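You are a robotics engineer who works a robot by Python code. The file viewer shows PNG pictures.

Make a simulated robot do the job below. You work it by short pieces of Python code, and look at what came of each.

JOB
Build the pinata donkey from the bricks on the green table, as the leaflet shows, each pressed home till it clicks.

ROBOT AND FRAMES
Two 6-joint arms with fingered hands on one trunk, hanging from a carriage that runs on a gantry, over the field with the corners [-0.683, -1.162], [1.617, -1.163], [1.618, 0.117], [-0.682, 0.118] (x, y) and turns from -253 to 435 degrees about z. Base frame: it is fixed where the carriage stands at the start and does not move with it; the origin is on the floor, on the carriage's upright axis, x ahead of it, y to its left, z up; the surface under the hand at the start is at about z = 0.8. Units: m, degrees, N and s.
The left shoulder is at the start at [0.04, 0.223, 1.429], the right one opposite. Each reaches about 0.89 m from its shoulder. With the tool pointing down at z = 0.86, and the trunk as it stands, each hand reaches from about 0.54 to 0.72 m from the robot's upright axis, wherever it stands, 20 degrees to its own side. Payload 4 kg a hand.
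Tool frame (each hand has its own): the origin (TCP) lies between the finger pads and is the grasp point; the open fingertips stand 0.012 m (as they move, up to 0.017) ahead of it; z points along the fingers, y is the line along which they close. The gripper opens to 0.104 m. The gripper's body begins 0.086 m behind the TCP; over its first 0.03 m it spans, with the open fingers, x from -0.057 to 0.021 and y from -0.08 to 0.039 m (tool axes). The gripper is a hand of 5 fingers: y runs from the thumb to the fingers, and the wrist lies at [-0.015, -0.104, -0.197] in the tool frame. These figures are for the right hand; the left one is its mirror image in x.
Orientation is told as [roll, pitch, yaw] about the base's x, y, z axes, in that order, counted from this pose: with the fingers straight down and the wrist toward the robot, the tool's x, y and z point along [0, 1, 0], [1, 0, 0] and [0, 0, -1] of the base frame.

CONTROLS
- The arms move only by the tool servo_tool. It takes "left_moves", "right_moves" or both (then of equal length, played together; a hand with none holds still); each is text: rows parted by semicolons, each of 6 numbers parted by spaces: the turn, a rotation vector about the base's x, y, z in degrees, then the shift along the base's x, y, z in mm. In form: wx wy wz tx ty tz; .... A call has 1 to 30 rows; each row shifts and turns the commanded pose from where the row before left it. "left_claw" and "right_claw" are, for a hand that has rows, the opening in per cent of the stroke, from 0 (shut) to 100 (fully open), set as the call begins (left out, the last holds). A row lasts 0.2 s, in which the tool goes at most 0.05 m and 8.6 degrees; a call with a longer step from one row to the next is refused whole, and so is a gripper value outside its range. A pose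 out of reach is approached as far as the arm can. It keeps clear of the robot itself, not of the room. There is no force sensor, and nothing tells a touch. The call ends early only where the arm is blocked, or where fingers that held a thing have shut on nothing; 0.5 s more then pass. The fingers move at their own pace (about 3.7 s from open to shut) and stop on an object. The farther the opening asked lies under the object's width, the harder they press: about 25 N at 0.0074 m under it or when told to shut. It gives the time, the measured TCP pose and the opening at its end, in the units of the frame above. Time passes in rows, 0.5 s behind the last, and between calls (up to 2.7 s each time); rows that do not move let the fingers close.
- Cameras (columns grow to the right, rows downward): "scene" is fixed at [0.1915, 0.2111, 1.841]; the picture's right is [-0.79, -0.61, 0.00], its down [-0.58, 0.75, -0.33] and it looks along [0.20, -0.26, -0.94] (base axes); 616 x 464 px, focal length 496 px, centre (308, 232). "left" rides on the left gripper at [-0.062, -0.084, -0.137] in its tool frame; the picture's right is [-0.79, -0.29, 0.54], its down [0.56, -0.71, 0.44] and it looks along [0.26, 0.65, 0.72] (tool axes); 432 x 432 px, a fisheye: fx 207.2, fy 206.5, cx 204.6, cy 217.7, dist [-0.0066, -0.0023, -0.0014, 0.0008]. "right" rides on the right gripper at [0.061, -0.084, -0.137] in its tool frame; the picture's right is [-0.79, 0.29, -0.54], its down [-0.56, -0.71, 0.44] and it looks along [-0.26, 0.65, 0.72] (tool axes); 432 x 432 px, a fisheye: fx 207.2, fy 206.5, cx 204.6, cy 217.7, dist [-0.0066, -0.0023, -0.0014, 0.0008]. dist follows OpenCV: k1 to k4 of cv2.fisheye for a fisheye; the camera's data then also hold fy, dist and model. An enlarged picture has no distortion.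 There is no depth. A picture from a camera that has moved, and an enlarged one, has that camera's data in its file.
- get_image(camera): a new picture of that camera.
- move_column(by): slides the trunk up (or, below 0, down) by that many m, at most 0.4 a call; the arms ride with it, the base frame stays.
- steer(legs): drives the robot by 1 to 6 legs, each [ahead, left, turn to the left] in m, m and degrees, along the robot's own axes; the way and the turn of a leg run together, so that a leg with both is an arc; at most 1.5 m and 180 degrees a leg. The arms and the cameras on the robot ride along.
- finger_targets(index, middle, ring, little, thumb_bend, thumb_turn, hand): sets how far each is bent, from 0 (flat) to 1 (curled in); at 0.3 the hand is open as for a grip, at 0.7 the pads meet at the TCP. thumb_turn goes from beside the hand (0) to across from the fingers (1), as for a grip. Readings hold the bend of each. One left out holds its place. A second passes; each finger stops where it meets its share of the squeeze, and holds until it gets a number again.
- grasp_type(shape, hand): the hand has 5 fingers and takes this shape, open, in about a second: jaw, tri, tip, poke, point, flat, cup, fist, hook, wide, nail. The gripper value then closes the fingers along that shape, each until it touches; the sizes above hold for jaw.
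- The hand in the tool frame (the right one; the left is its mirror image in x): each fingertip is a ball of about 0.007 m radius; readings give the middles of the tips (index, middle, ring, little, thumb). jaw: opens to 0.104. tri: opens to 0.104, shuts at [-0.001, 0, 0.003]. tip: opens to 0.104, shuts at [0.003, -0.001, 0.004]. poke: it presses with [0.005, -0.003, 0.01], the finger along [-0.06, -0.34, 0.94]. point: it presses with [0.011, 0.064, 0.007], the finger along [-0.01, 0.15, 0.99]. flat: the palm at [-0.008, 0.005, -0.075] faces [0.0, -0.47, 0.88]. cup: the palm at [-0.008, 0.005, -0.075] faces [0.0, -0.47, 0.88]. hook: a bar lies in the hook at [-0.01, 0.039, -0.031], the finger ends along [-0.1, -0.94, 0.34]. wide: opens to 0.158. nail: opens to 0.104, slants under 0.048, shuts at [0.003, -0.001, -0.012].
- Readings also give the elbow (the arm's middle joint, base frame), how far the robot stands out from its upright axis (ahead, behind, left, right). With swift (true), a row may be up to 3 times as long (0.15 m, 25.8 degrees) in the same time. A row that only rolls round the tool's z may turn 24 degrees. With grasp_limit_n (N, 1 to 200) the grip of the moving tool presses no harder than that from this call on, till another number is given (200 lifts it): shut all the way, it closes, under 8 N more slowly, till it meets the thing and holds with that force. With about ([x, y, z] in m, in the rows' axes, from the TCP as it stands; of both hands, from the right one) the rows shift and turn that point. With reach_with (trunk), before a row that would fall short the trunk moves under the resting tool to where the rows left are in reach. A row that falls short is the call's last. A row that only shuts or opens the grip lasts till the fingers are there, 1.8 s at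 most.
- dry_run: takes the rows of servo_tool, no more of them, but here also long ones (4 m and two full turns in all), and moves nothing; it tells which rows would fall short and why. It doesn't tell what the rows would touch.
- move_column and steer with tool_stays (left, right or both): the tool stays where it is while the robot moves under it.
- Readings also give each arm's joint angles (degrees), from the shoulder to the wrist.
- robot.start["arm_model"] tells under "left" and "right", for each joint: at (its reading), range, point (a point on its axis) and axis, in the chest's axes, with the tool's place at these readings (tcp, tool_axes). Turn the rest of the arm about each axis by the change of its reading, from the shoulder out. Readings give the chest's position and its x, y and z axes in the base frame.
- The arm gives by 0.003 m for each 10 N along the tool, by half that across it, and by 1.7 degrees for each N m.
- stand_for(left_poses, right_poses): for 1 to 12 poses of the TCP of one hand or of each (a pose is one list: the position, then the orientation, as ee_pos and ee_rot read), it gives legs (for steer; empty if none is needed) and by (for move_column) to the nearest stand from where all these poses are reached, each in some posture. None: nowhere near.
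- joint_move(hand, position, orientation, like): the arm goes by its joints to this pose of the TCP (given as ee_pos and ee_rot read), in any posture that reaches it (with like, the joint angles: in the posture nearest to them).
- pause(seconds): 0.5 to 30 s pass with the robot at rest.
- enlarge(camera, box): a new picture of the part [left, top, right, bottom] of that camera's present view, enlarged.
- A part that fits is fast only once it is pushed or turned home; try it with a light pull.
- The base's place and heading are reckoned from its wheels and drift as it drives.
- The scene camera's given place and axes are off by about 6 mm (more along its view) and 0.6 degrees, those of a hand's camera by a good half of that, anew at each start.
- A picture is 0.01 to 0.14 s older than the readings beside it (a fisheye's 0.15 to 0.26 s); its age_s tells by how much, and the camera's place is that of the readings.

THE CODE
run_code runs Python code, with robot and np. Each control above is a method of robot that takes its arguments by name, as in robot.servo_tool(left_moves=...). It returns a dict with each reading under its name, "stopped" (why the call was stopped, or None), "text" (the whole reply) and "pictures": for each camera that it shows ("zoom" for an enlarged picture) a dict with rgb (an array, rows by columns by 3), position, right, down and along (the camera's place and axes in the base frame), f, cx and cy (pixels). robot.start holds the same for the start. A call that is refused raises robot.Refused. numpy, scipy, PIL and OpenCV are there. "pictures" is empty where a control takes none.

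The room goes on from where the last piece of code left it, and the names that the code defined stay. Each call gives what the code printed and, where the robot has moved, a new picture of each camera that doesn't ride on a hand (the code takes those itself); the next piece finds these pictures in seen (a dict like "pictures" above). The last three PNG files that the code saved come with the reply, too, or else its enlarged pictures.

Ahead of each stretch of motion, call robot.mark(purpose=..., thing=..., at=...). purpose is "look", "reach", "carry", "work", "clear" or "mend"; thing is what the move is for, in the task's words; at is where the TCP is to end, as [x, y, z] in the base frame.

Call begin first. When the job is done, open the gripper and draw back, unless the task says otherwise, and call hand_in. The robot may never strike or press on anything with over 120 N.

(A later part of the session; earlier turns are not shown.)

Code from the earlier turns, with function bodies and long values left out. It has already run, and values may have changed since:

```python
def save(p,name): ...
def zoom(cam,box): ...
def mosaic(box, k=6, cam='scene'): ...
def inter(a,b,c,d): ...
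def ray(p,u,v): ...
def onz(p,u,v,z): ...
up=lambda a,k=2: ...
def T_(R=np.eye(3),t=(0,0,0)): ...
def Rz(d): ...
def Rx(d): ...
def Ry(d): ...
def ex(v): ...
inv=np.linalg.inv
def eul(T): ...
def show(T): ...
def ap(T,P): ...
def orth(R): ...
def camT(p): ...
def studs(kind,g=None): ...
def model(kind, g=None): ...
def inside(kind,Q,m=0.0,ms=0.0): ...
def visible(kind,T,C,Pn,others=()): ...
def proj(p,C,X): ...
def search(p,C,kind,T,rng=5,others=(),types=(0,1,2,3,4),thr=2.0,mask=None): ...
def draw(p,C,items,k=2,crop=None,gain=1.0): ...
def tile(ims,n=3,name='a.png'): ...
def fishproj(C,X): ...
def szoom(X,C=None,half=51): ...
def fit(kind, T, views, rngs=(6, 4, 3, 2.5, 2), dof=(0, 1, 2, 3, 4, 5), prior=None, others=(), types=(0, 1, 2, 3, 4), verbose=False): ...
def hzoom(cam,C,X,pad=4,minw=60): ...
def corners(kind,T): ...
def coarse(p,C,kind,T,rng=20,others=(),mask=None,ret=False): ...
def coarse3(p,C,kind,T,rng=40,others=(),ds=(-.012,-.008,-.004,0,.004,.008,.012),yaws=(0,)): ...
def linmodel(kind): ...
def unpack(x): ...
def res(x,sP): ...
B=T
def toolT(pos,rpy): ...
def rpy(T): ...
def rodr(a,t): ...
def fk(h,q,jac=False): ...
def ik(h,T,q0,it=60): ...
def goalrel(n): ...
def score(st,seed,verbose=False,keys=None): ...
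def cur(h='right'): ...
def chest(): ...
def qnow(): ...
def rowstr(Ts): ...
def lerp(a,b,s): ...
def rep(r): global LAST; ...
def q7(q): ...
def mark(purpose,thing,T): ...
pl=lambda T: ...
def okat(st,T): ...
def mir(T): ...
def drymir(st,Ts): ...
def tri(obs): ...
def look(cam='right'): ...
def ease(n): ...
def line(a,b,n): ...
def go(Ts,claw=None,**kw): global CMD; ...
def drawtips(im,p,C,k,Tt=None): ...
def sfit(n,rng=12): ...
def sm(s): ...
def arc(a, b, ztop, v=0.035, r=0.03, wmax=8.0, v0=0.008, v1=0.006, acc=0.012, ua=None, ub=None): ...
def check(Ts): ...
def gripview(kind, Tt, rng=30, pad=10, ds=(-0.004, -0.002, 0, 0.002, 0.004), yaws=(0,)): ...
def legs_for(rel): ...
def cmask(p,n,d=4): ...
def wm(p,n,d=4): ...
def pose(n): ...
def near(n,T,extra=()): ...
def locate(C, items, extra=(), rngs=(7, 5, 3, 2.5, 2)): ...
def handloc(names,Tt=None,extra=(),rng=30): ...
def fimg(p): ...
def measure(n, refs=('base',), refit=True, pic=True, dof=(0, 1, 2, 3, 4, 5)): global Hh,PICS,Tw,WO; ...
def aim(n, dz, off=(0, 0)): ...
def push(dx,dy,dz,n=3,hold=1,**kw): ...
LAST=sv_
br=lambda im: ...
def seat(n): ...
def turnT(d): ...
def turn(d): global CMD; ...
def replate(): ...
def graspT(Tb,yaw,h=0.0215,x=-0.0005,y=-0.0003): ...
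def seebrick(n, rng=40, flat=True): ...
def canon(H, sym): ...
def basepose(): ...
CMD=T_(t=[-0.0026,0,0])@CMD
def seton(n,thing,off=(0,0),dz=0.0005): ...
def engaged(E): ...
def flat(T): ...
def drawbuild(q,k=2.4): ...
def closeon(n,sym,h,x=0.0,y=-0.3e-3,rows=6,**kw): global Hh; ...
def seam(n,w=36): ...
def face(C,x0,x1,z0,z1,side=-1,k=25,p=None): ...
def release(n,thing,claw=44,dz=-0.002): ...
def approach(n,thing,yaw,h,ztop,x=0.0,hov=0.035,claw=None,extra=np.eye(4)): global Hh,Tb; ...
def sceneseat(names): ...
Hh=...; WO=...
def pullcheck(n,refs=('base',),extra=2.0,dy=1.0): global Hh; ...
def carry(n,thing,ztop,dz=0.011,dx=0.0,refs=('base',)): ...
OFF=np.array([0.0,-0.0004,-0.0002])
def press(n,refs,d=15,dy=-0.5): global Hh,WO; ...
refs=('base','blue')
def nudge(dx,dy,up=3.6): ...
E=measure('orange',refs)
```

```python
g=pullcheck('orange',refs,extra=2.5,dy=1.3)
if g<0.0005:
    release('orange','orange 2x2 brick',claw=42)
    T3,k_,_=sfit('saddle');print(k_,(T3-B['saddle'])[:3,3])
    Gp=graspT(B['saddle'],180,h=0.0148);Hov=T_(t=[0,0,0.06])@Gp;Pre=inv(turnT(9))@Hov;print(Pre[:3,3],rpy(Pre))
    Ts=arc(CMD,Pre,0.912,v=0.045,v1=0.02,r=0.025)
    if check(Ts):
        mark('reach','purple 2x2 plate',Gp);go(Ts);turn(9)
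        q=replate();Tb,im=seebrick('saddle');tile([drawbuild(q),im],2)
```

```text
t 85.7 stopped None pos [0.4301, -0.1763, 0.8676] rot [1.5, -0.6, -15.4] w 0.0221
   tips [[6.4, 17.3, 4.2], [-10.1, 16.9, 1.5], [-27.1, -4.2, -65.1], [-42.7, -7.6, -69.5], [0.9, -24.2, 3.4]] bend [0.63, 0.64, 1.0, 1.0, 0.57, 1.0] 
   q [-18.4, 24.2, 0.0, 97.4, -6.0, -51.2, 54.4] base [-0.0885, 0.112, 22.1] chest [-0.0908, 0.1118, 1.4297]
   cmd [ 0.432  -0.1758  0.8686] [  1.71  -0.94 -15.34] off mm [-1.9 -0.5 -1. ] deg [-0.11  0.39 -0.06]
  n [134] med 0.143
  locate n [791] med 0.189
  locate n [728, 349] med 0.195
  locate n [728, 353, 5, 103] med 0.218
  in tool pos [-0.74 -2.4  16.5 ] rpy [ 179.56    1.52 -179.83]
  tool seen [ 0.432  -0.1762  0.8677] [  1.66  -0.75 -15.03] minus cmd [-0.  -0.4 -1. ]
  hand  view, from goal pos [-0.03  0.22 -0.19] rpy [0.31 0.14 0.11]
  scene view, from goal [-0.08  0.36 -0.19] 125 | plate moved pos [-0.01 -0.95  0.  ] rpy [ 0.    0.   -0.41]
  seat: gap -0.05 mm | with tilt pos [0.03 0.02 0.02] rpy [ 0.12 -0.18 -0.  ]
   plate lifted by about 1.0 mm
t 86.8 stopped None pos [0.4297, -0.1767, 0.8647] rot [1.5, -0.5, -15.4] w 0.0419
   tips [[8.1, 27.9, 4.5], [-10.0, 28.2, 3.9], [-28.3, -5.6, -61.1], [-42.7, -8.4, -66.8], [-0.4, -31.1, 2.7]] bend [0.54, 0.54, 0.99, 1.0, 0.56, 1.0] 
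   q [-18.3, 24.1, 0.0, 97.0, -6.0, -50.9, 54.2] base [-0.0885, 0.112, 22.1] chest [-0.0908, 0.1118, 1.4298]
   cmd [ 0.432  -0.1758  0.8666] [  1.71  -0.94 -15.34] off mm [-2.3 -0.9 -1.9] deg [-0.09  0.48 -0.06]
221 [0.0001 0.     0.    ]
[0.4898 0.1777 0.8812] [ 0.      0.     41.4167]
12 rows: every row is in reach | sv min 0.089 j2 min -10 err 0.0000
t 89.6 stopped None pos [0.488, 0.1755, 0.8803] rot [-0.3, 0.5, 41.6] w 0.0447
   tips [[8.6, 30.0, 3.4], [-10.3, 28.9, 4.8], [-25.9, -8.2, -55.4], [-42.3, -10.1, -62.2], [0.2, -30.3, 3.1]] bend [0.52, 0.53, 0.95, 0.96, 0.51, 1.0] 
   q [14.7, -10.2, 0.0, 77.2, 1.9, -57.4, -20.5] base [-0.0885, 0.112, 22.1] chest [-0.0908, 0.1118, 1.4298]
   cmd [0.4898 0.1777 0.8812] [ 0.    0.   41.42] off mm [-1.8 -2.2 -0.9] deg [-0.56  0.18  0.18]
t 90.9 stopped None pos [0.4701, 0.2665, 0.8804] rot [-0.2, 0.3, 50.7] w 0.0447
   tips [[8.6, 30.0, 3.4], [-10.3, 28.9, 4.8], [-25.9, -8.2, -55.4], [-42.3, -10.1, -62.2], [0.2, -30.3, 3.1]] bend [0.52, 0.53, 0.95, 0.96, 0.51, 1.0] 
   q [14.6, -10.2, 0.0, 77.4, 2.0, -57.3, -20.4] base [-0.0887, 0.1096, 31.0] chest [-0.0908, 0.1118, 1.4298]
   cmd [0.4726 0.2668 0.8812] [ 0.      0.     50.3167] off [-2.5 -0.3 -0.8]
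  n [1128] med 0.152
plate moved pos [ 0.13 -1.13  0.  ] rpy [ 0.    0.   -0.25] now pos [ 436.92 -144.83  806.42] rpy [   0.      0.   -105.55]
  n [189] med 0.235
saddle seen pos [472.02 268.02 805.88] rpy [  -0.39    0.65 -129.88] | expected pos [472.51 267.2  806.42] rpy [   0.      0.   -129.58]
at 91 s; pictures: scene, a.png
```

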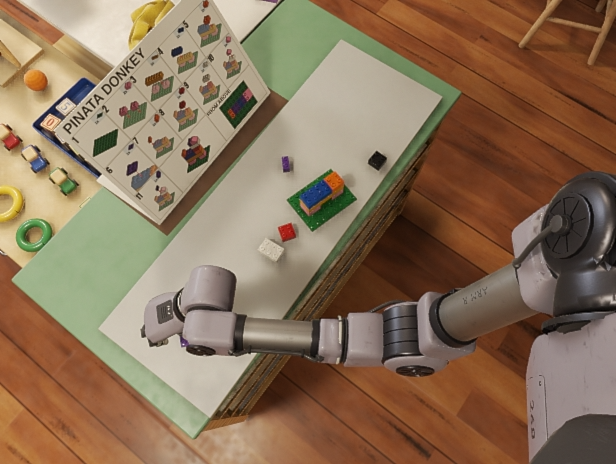

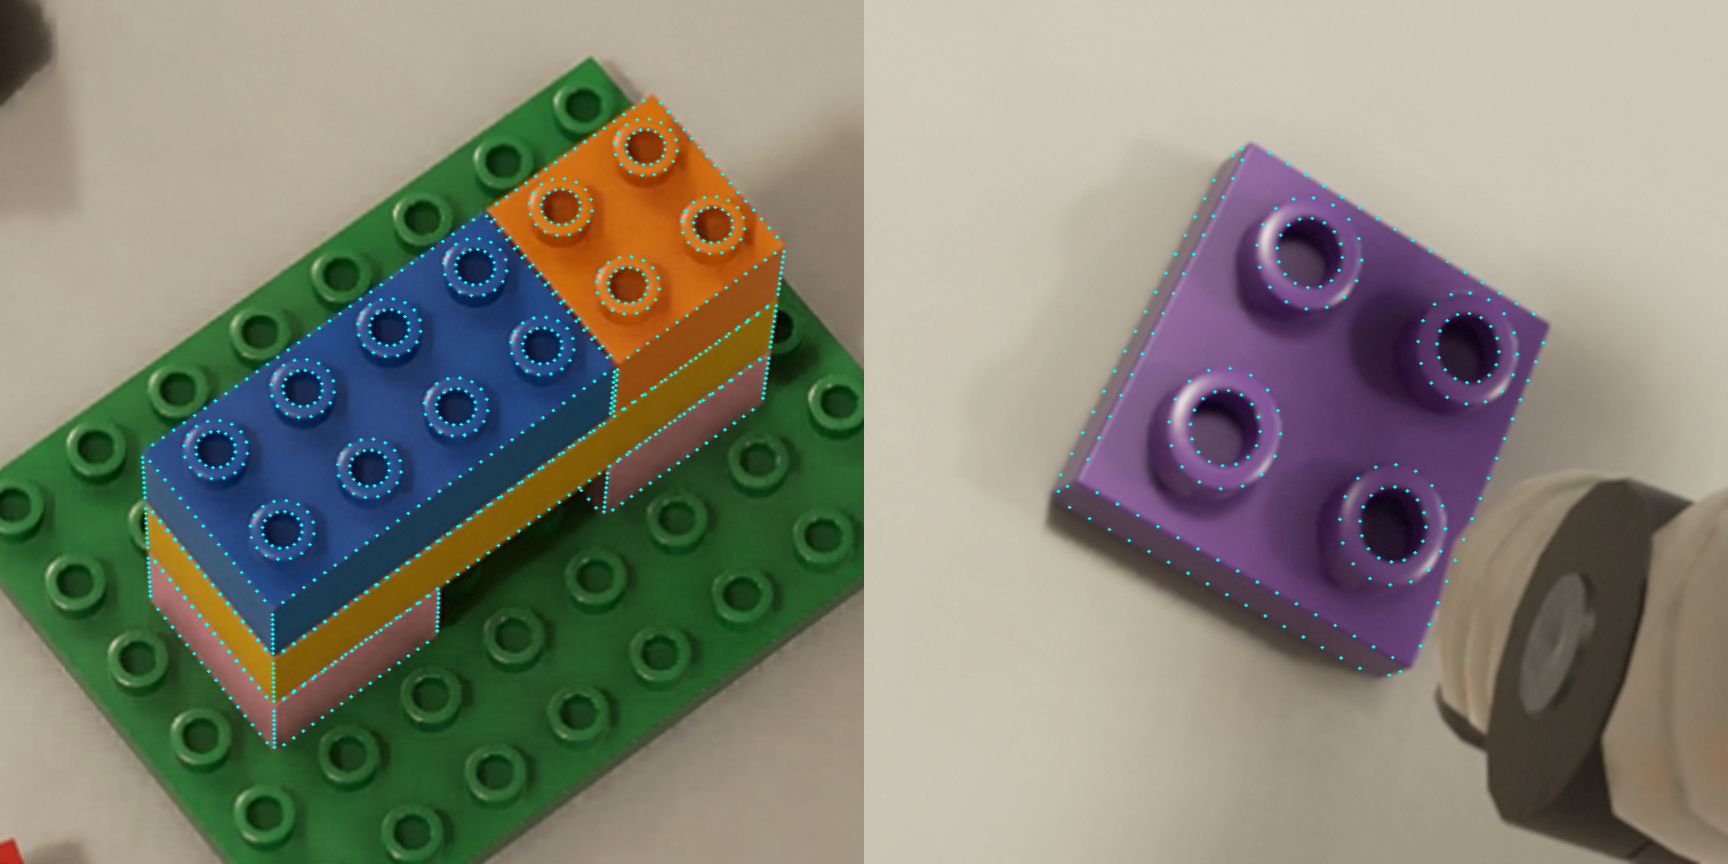

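```python
Tb=flat(Tb);Gp=graspT(Tb,180,h=0.0138)
go(line(CMD,T_(t=[0,0,.004])@Gp,5)+[Gp]*3,claw=41)
Hh,p,im=gripview('p22',inv(CMD)@Tb);tile([up(look()['rgb']),im],2)
```

```text
t 92.5 stopped None pos [0.47, 0.2691, 0.8204] rot [-0.3, 0.3, 50.6] w 0.0433
   tips [[8.5, 27.3, 4.5], [-9.7, 28.0, 4.0], [-25.6, -6.3, -55.3], [-42.3, -10.1, -62.2], [-0.1, -29.5, 2.9]] bend [0.55, 0.54, 0.95, 0.96, 0.53, 1.0] 
   q [16.6, -9.0, 0.0, 63.4, 3.9, -45.2, -21.4] base [-0.0887, 0.1096, 31.0] chest [-0.0907, 0.1119, 1.4299]
   cmd [0.4718 0.2686 0.8197] [ 0.    0.   50.12] off mm [-1.8  0.5  0.7] deg [-0.42 -0.04  0.48]
  n [194] med 0.275
in tool: pos [-0.07 -1.67 15.18] axis tilt [-0.59 -0.25] yaw -0.17
at 93 s; pictures: scene, a.png
```

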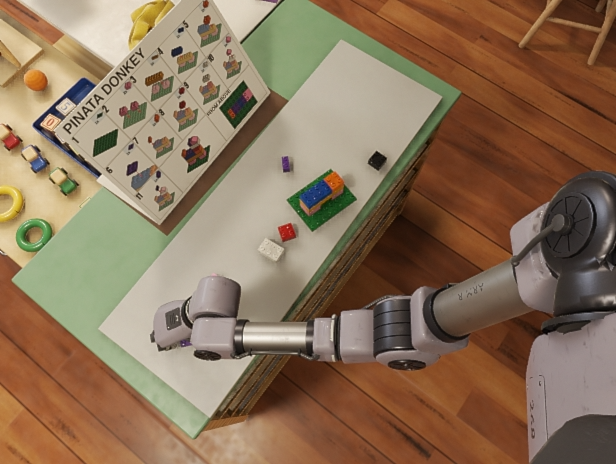

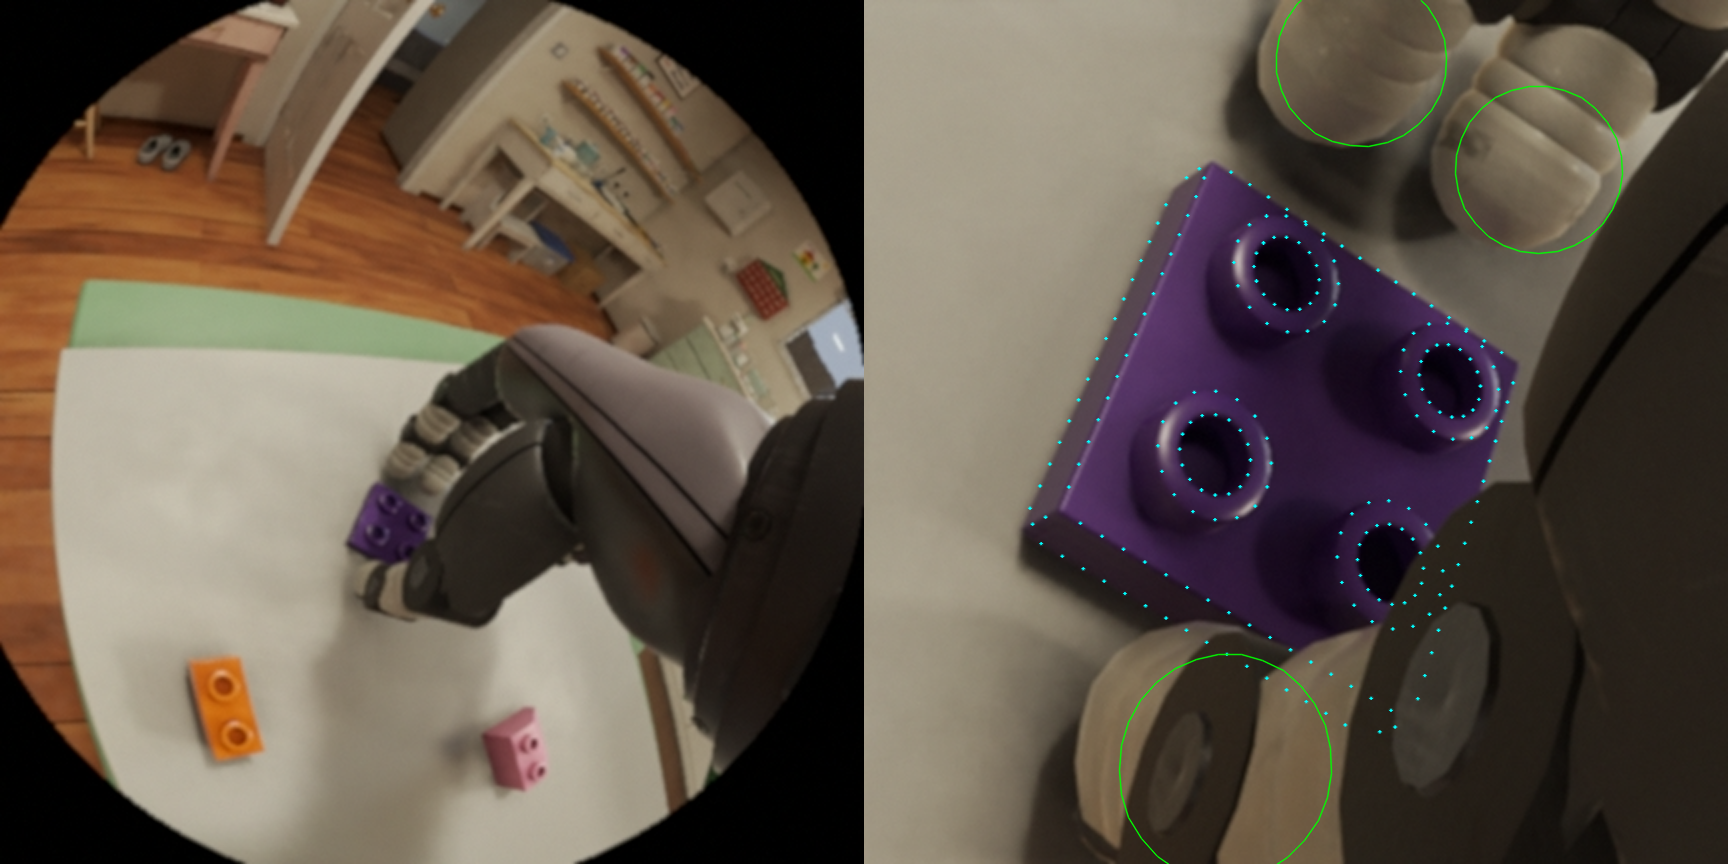

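```python
t=CMD@T_(t=[0,-0.0008,0.0005])
go([t]*7,claw=0,grasp_limit_n=12)
Hh,p,im=gripview('p22',Hh,yaws=(-4,-2,0,2,4));tile([up(look()['rgb']),im],2)
```

```text
t 95.1 stopped None pos [0.47, 0.2688, 0.8207] rot [-0.4, 0.4, 50.6] w 0.0272
   tips [[6.2, 19.5, 3.7], [-10.2, 19.1, 4.6], [-25.8, -6.1, -60.1], [-41.2, -8.9, -65.7], [-0.1, -21.9, 3.1]] bend [0.61, 0.61, 0.98, 0.99, 0.59, 1.0] 
   q [16.6, -9.0, 0.0, 63.5, 3.7, -45.4, -21.3] base [-0.0887, 0.1096, 31.0] chest [-0.0906, 0.1119, 1.4298]
   cmd [0.4713 0.268  0.8192] [ 0.    0.   50.12] off mm [-1.3  0.8  1.5] deg [-0.56 -0.05  0.48]
  n [171] med 0.233
in tool: pos [-0.09 -0.31 15.14] axis tilt [-0.87 -0.29] yaw -0.83
at 95 s; pictures: scene, a.png
```

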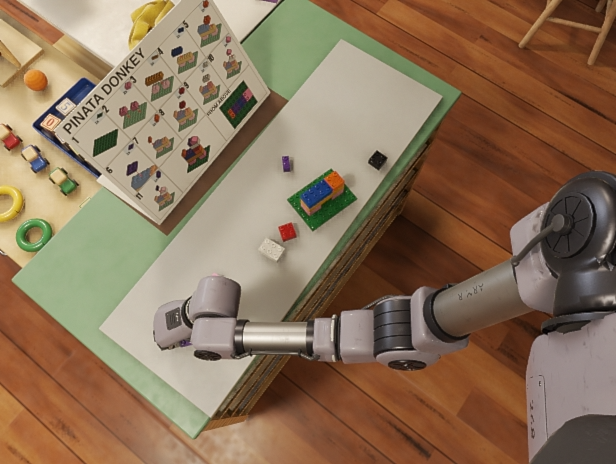

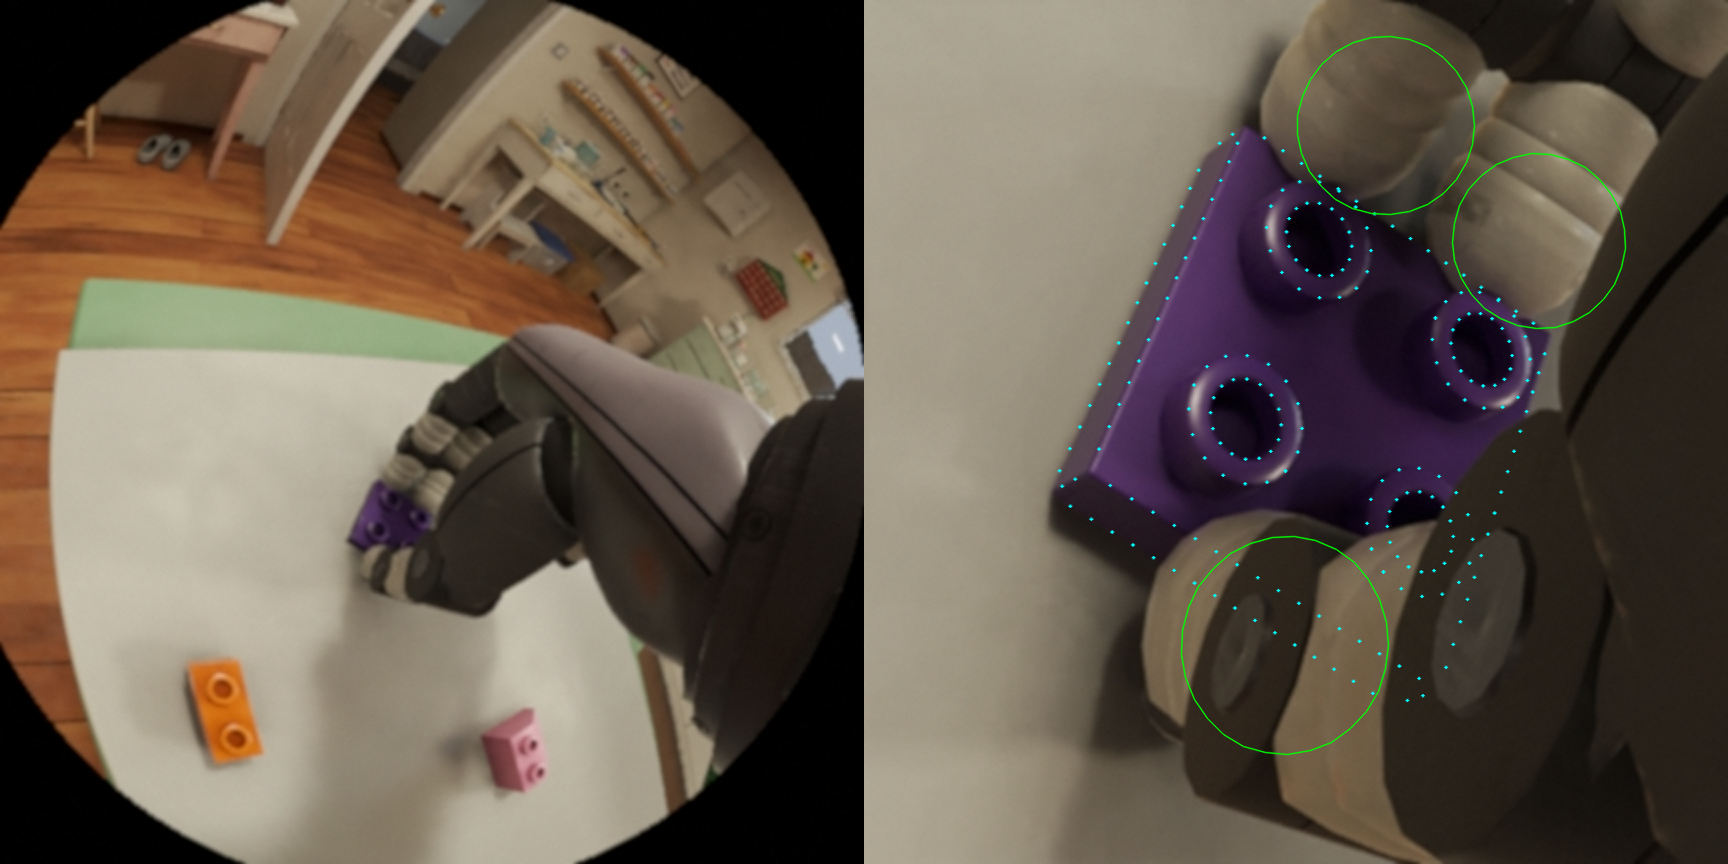

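```python
Hh=canon(Hh,90);H0=Hh.copy()
mark('carry','purple 2x2 plate',B['base']@goalrel('saddle')@inv(Hh))
go([T_(t=[0,0,z])@CMD for z in (0.005,0.012,0.02)])
Hh,p,im=gripview('p22',Hh);tile([up(look()['rgb']),im],2)
if np.linalg.norm((Hh-H0)[:3,3])<0.0025 and np.degrees(np.arccos(-Hh[2,2]))<4:
    OFF=np.array([-0.0003,-0.0004,-0.0002])
    E=carry('saddle','purple 2x2 plate',0.915,refs=('base','blue'))
```

```text
t 96.2 stopped stopped in row 3 (right hand): the held thing left the tool; the commanded pose is now the measured one pos [0.4681, 0.2668, 0.839] rot [-0.1, 0.4, 50.7] w 0.0134
   tips [[7.6, 14.8, 4.0], [-9.9, 12.7, 3.6], [-25.7, -6.2, -56.4], [-41.9, -10.0, -62.9], [0.4, -13.9, 3.4]] bend [0.64, 0.65, 0.96, 0.97, 0.65, 1.0] 
   q [15.5, -9.4, 0.0, 68.4, 3.1, -49.3, -21.0] base [-0.0887, 0.1096, 31.0] chest [-0.0909, 0.1118, 1.4298]
   cmd [0.4713 0.268  0.8392] [ 0.    0.   50.12] off mm [-3.2 -1.2 -0.2] deg [-0.37  0.18  0.58]
  n [88] med 0.323
in tool: pos [ 3.58 -5.85 15.41] axis tilt [-3.85  1.42] yaw -1.89
at 96 s; pictures: scene, a.png
```

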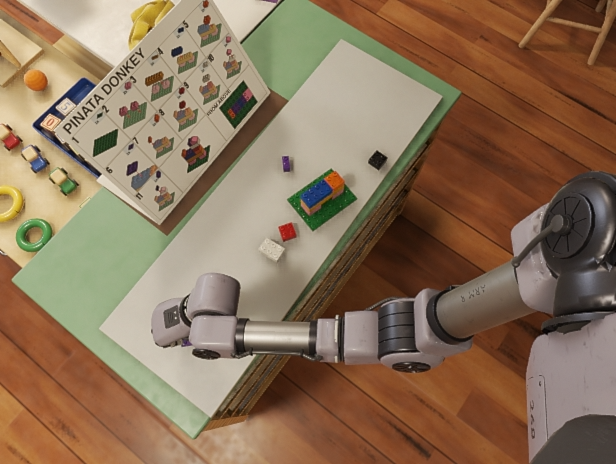

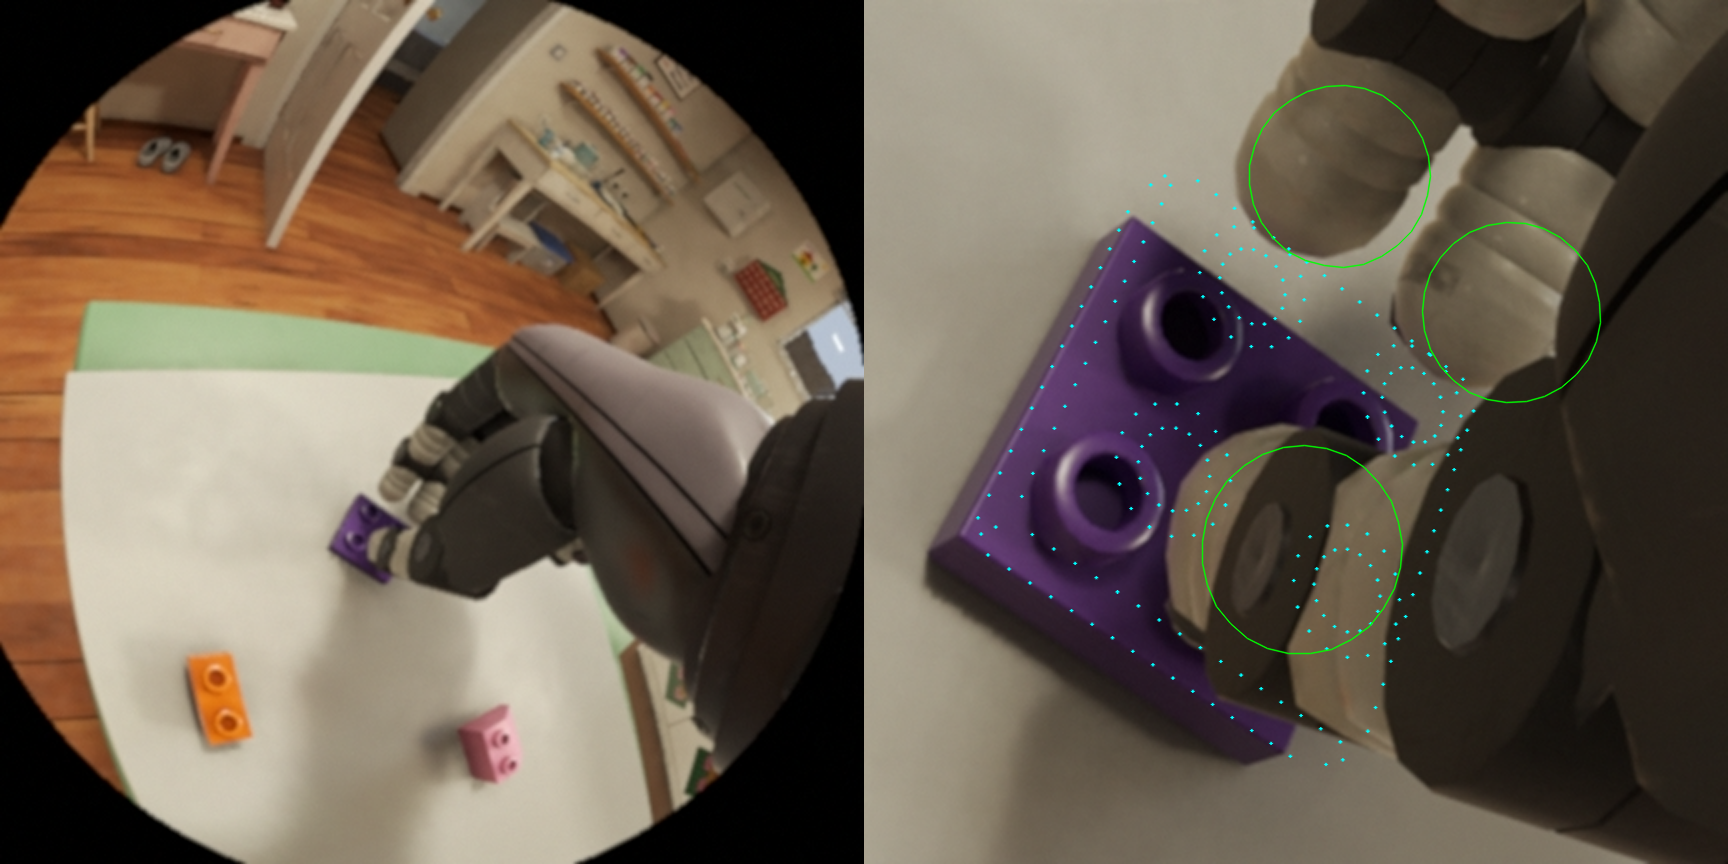

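```python
CMD=toolT(np.array(LAST['right_ee_pos'])+[0.0018,0.0003,0.0003],[0,0.2,50.5])
mark('mend','purple 2x2 plate',Gp)
rep(robot.grasp_type(shape='nail',hand='right'))
go([CMD],claw=41,grasp_limit_n=5)
if LAST['right_gripper_width']>0.046: go([CMD]*3,claw=41)
Tb,im=seebrick('saddle')
Hh,p,im=gripview('p22',inv(CMD)@Tb,pad=22);tile([up(look()['rgb']),im],2)
```

```text
t 97.4 stopped None pos [0.4681, 0.2667, 0.839] rot [-0.1, 0.4, 50.7] w 0.0965
   tips [[10.4, 53.7, 5.1], [-9.6, -4.6, -44.9], [-25.7, -6.2, -56.4], [-41.7, -9.7, -61.6], [0.2, -57.2, 1.9]] bend [0.33, 0.92, 0.95, 0.96, 0.34, 0.98] 
   q [15.5, -9.4, 0.0, 68.4, 3.1, -49.3, -21.0] base [-0.0887, 0.1096, 31.0] chest [-0.0908, 0.1118, 1.4298]
t 99.5 stopped None pos [0.4682, 0.2668, 0.8389] rot [-0.1, 0.4, 50.7] w 0.0421
   tips [[8.2, 28.3, -10.9], [-10.2, -3.6, -47.2], [-25.6, -7.3, -54.7], [-42.0, -10.7, -61.4], [0.7, -28.4, -13.0]] bend [0.63, 0.93, 0.95, 0.96, 0.4, 1.0] 
   q [15.5, -9.4, 0.0, 68.4, 3.1, -49.3, -21.0] base [-0.0887, 0.1096, 31.0] chest [-0.0908, 0.1118, 1.4298]
   cmd [0.4699 0.2671 0.8393] [ 0.   0.2 50.5] off mm [-1.7 -0.3 -0.4] deg [-0.22  0.05  0.2 ]
  n [151] med 0.189
saddle seen pos [469.53 266.66 805.76] rpy [  -0.21    0.46 -133.13] | expected pos [472.51 267.2  806.42] rpy [   0.      0.   -129.58]
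  n [185] med 0.184
in tool: pos [ 0.36 -0.96 32.68] axis tilt [-0.58 -0.31] yaw -3.62
at 100 s; pictures: scene, a.png
```

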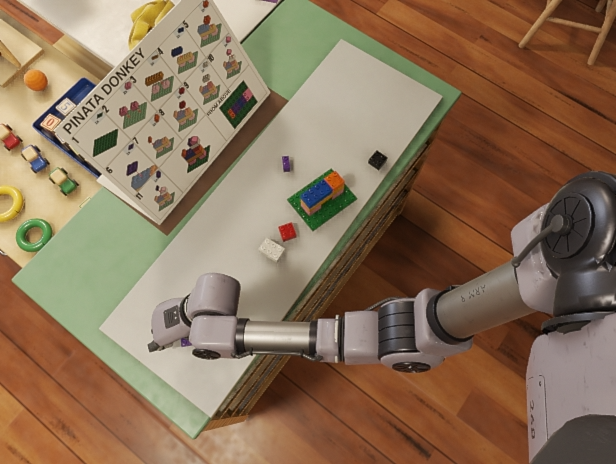

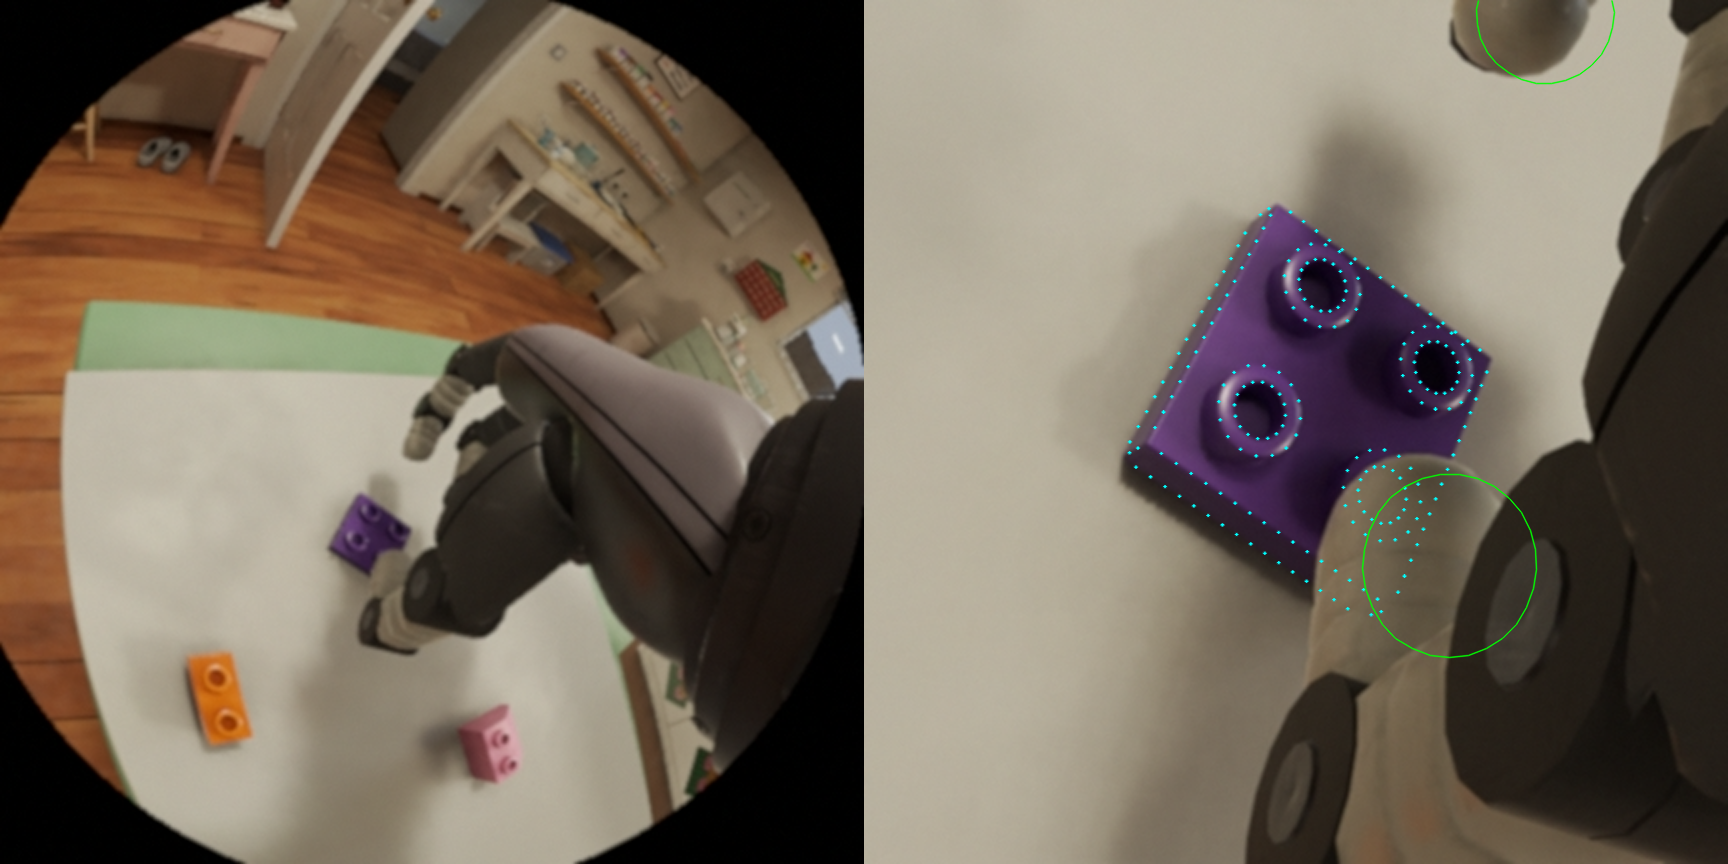

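```python
Pn=T_(Rz(-8)@Rx(1.2),[0.0053,0.0003,-0.012])
Hh=canon(Hh,90);Tb=CMD@Hh;Tb=flat(Tb)
Hd=Pn@T_(np.diag([-1.,1,-1]),[0,0,0.0083])
Gp=Tb@inv(Hd);print(Gp[:3,3],rpy(Gp))
go(line(CMD,T_(t=[0,0,.005])@Gp,4)+[Gp]*3)
Hh,p,im=gripview('p22',T_(t=[0,0,.002])@Hd,pad=16);print('in pinch',show(inv(Pn)@Hh));tile([up(look()['rgb']),br(im)],2)
```

```text
[0.4722 0.2624 0.8029] [ 0.167  -1.1883 38.8764]
t 101.4 stopped None pos [0.4717, 0.2628, 0.8051] rot [-0.1, -1.0, 39.0] w 0.0424
   tips [[7.7, 28.2, -11.7], [-10.2, -3.6, -47.2], [-25.6, -7.3, -54.7], [-42.0, -10.7, -61.4], [0.4, -29.8, -13.6]] bend [0.63, 0.93, 0.95, 0.96, 0.4, 1.0] 
   q [15.6, -10.2, 0.0, 58.7, -7.9, -36.8, -3.6] base [-0.0887, 0.1096, 31.0] chest [-0.0907, 0.1118, 1.4298]
   cmd [0.4722 0.2624 0.8029] [ 0.17 -1.19 38.88] off mm [-0.5  0.4  2.2] deg [-0.33 -0.02  0.12]
  n [183] med 0.191
in tool: pos [ 4.83  0.24 -1.81] axis tilt [-0.04  0.97] yaw 7.94
in pinch pos [-0.46  0.09 10.19] rpy [-179.76   -0.18 -179.94]
at 101 s; pictures: scene, a.png
```

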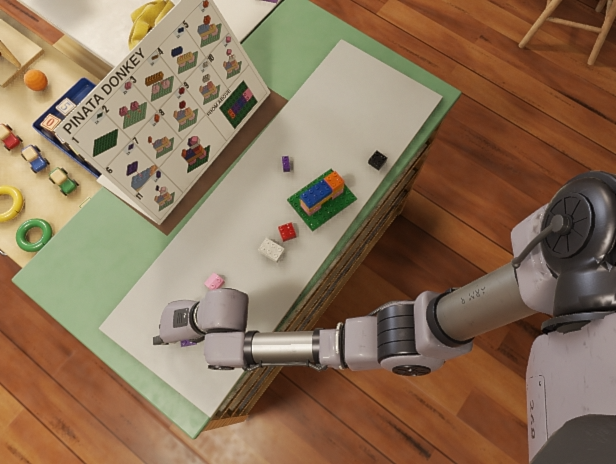

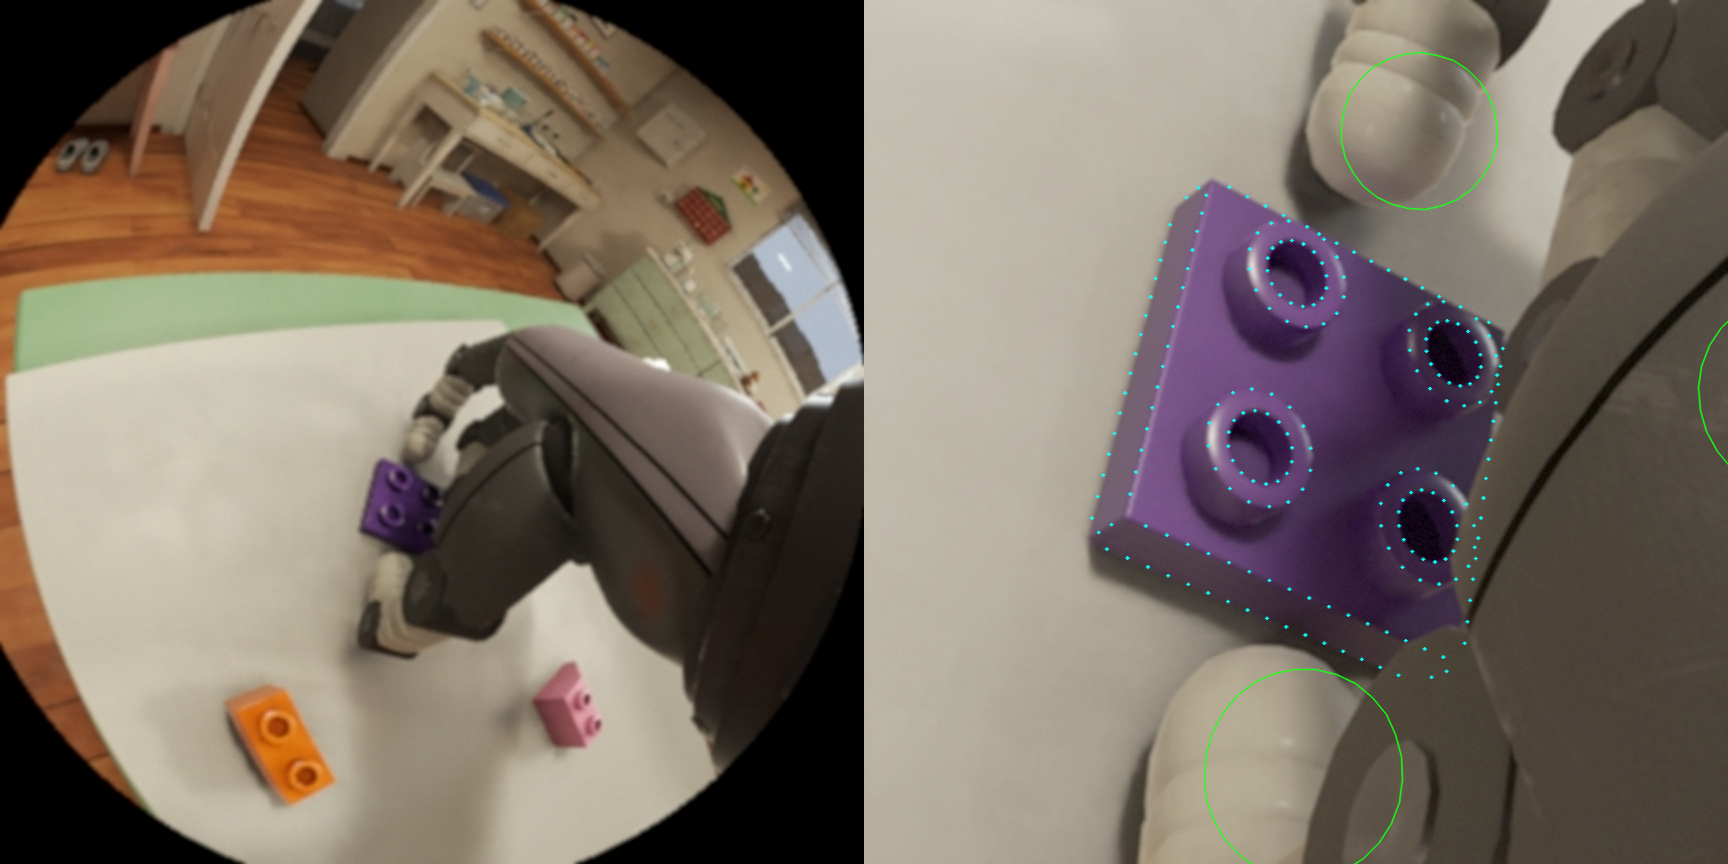

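```python
go([CMD],claw=0,grasp_limit_n=5)
Hh,p,im=gripview('p22',Hh,pad=16,yaws=(-6,-3,0,3,6));print('in pinch',show(inv(Pn)@Hh));tile([up(br(p['rgb'])),br(im)],2)
```

```text
t 102.9 stopped None pos [0.4713, 0.2628, 0.805] rot [-0.1, -1.0, 39.0] w 0.0264
   tips [[7.6, 18.1, -11.6], [-9.5, -4.2, -51.8], [-26.3, -7.9, -59.3], [-42.5, -8.7, -65.4], [-0.2, -22.7, -13.0]] bend [0.71, 0.96, 0.98, 0.98, 0.5, 1.0] 
   q [15.5, -10.2, 0.0, 58.7, -8.0, -36.8, -3.5] base [-0.0888, 0.1096, 31.0] chest [-0.0908, 0.1118, 1.4298]
   cmd [0.4722 0.2624 0.8029] [ 0.17 -1.19 38.88] off mm [-0.9  0.4  2.1] deg [-0.33 -0.02  0.12]
  n [180] med 0.219
in tool: pos [ 4.1  -0.56 -2.22] axis tilt [0.06 0.91] yaw 8.5
in pinch pos [-1.07 -0.81  9.8 ] rpy [-179.71   -0.06  179.5 ]
at 103 s; pictures: scene, a.png
```

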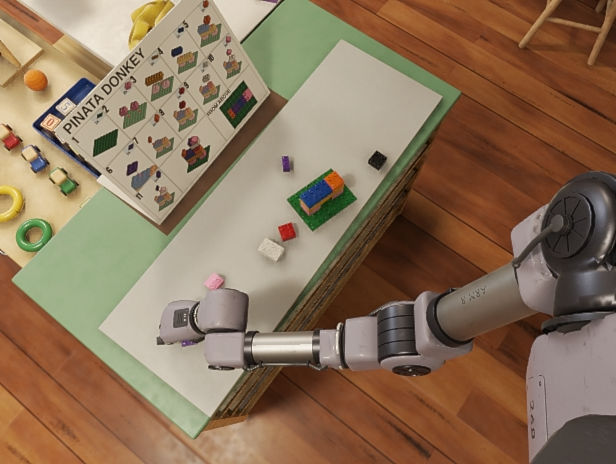

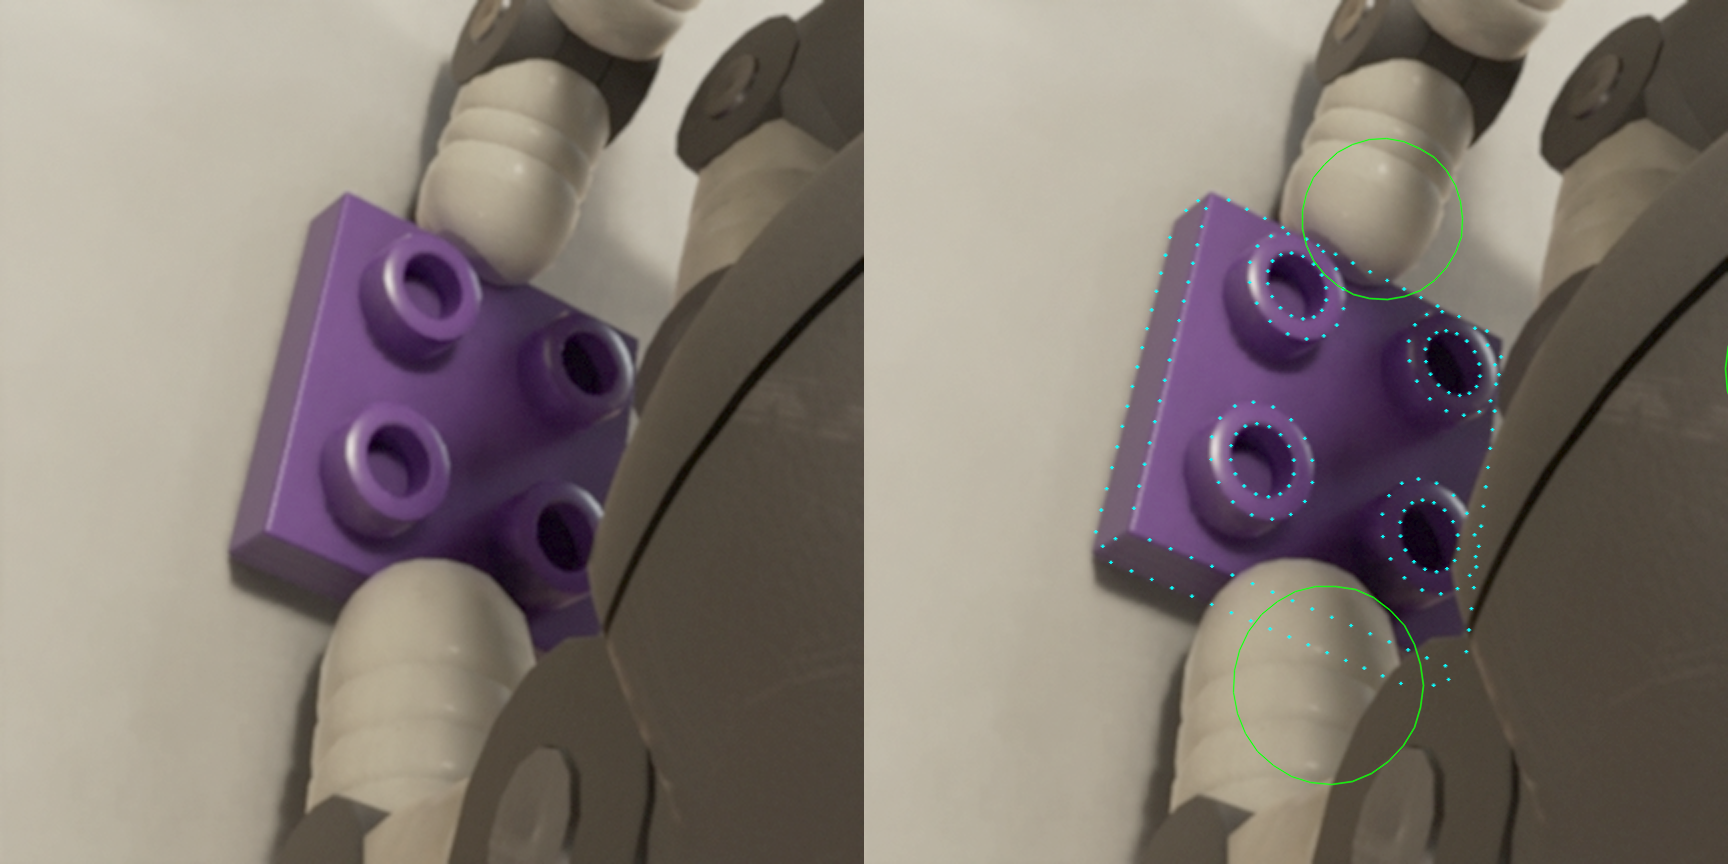

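```python
H0=Hh.copy()
mark('carry','purple 2x2 plate',B['base']@goalrel('saddle')@inv(Hh))
go([CMD]+[T_(t=[0,0,z])@CMD for z in (0.005,0.013,0.021)])
Hh,p,im=gripview('p22',Hh,pad=16,yaws=(-6,-3,0,3,6));print('in pinch',show(inv(Pn)@Hh));tile([up(look()['rgb']),br(im)],2)
```

```text
t 104.1 stopped None pos [0.4706, 0.2619, 0.823] rot [-0.2, -0.9, 39.0] w 0.025
   tips [[7.6, 18.1, -11.6], [-9.9, -3.0, -56.8], [-27.0, -5.1, -64.2], [-43.3, -8.3, -69.2], [-0.2, -22.7, -13.0]] bend [0.72, 1.0, 1.0, 1.0, 0.5, 1.0] 
   q [14.0, -10.7, 0.0, 64.8, -7.8, -41.4, -4.6] base [-0.0887, 0.1096, 31.0] chest [-0.0908, 0.1118, 1.4298]
   cmd [0.4722 0.2624 0.8239] [ 0.17 -1.19 38.88] off mm [-1.6 -0.5 -0.9] deg [-0.47 -0.01  0.12]
  n [193] med 0.22
in tool: pos [ 3.54 -1.12  2.1 ] axis tilt [ 5.2  -0.82] yaw 8.37
in pinch pos [-1.55 -1.36 14.13] rpy [-178.74    5.28  179.74]
at 104 s; pictures: scene, a.png
```

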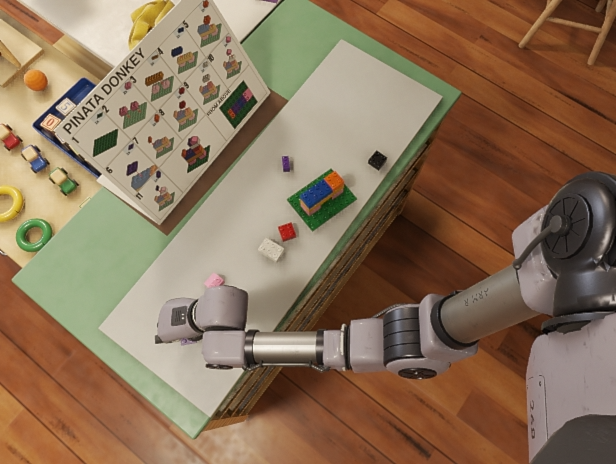

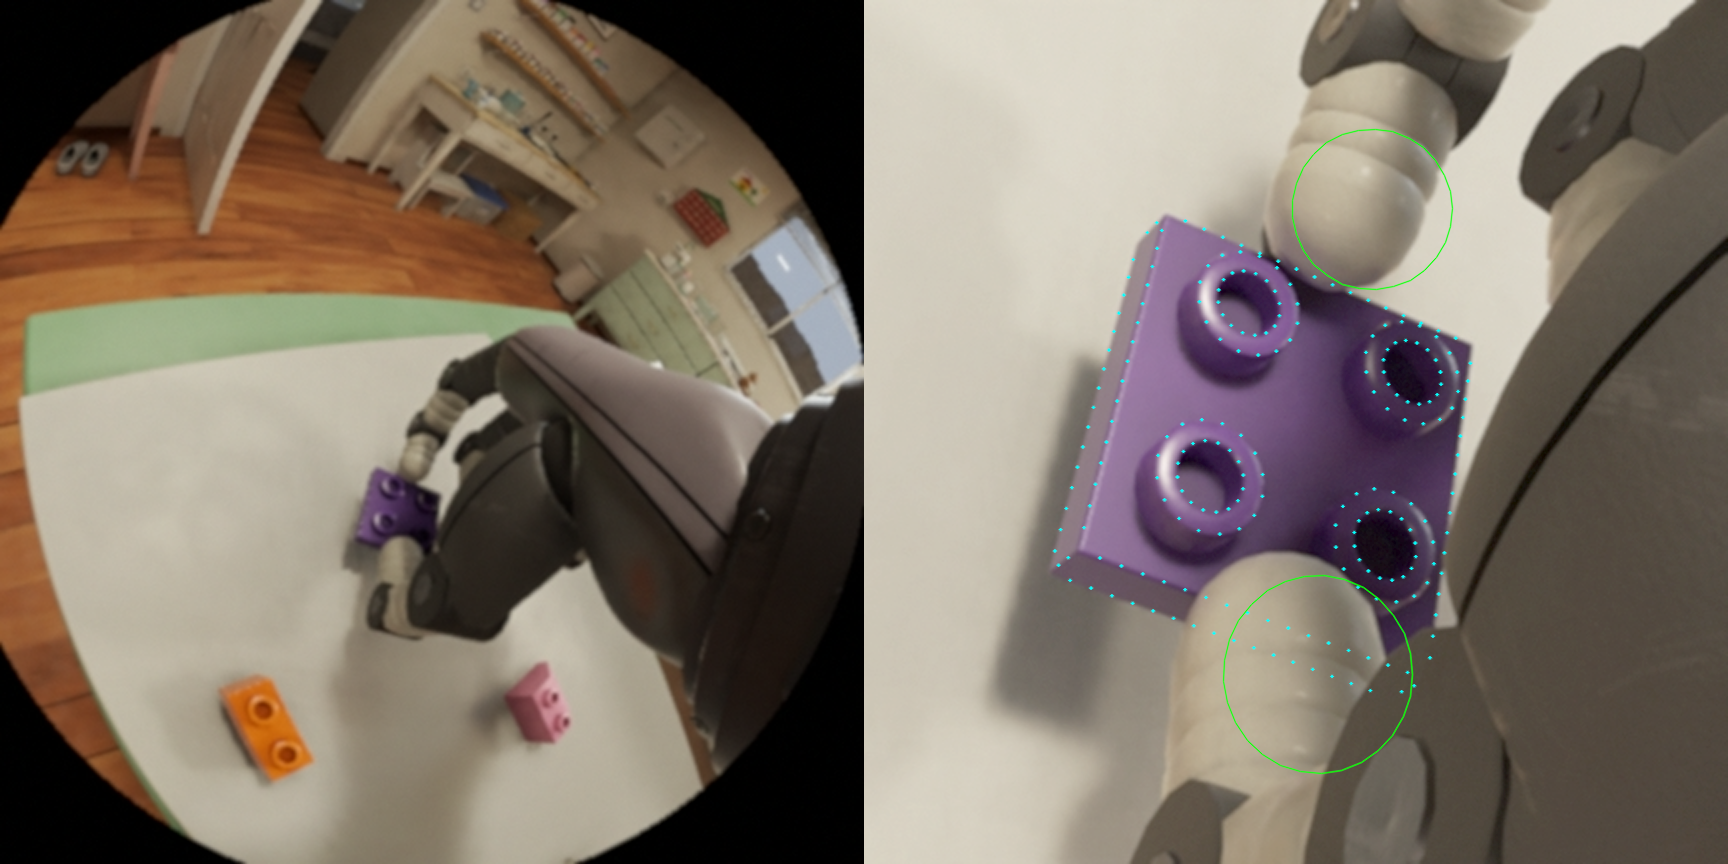

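```python
H1=Hh.copy()
rep(robot.pause(seconds=1.0))
Hh,p,im=gripview('p22',Hh,pad=16,yaws=(-6,-3,0,3,6));print('in pinch',show(inv(Pn)@Hh));tile([up(look()['rgb']),br(im)],2)
```

```text
t 105.1 stopped None pos [0.4709, 0.2622, 0.8232] rot [-0.1, -0.8, 39.0] w 0.025
   tips [[7.6, 18.1, -11.6], [-9.9, -3.0, -56.8], [-27.0, -5.1, -64.2], [-43.3, -8.3, -69.2], [-0.2, -22.7, -13.0]] bend [0.72, 1.0, 1.0, 1.0, 0.5, 1.0] 
   q [14.1, -10.7, 0.0, 64.8, -7.7, -41.4, -4.6] base [-0.0887, 0.1096, 31.0] chest [-0.0908, 0.1118, 1.4298]
  n [189] med 0.266
in tool: pos [ 3.54 -1.07  2.19] axis tilt [ 5.21 -0.85] yaw 8.38
in pinch pos [-1.56 -1.3  14.22] rpy [-178.72    5.29  179.73]
at 105 s; pictures: scene, a.png
```

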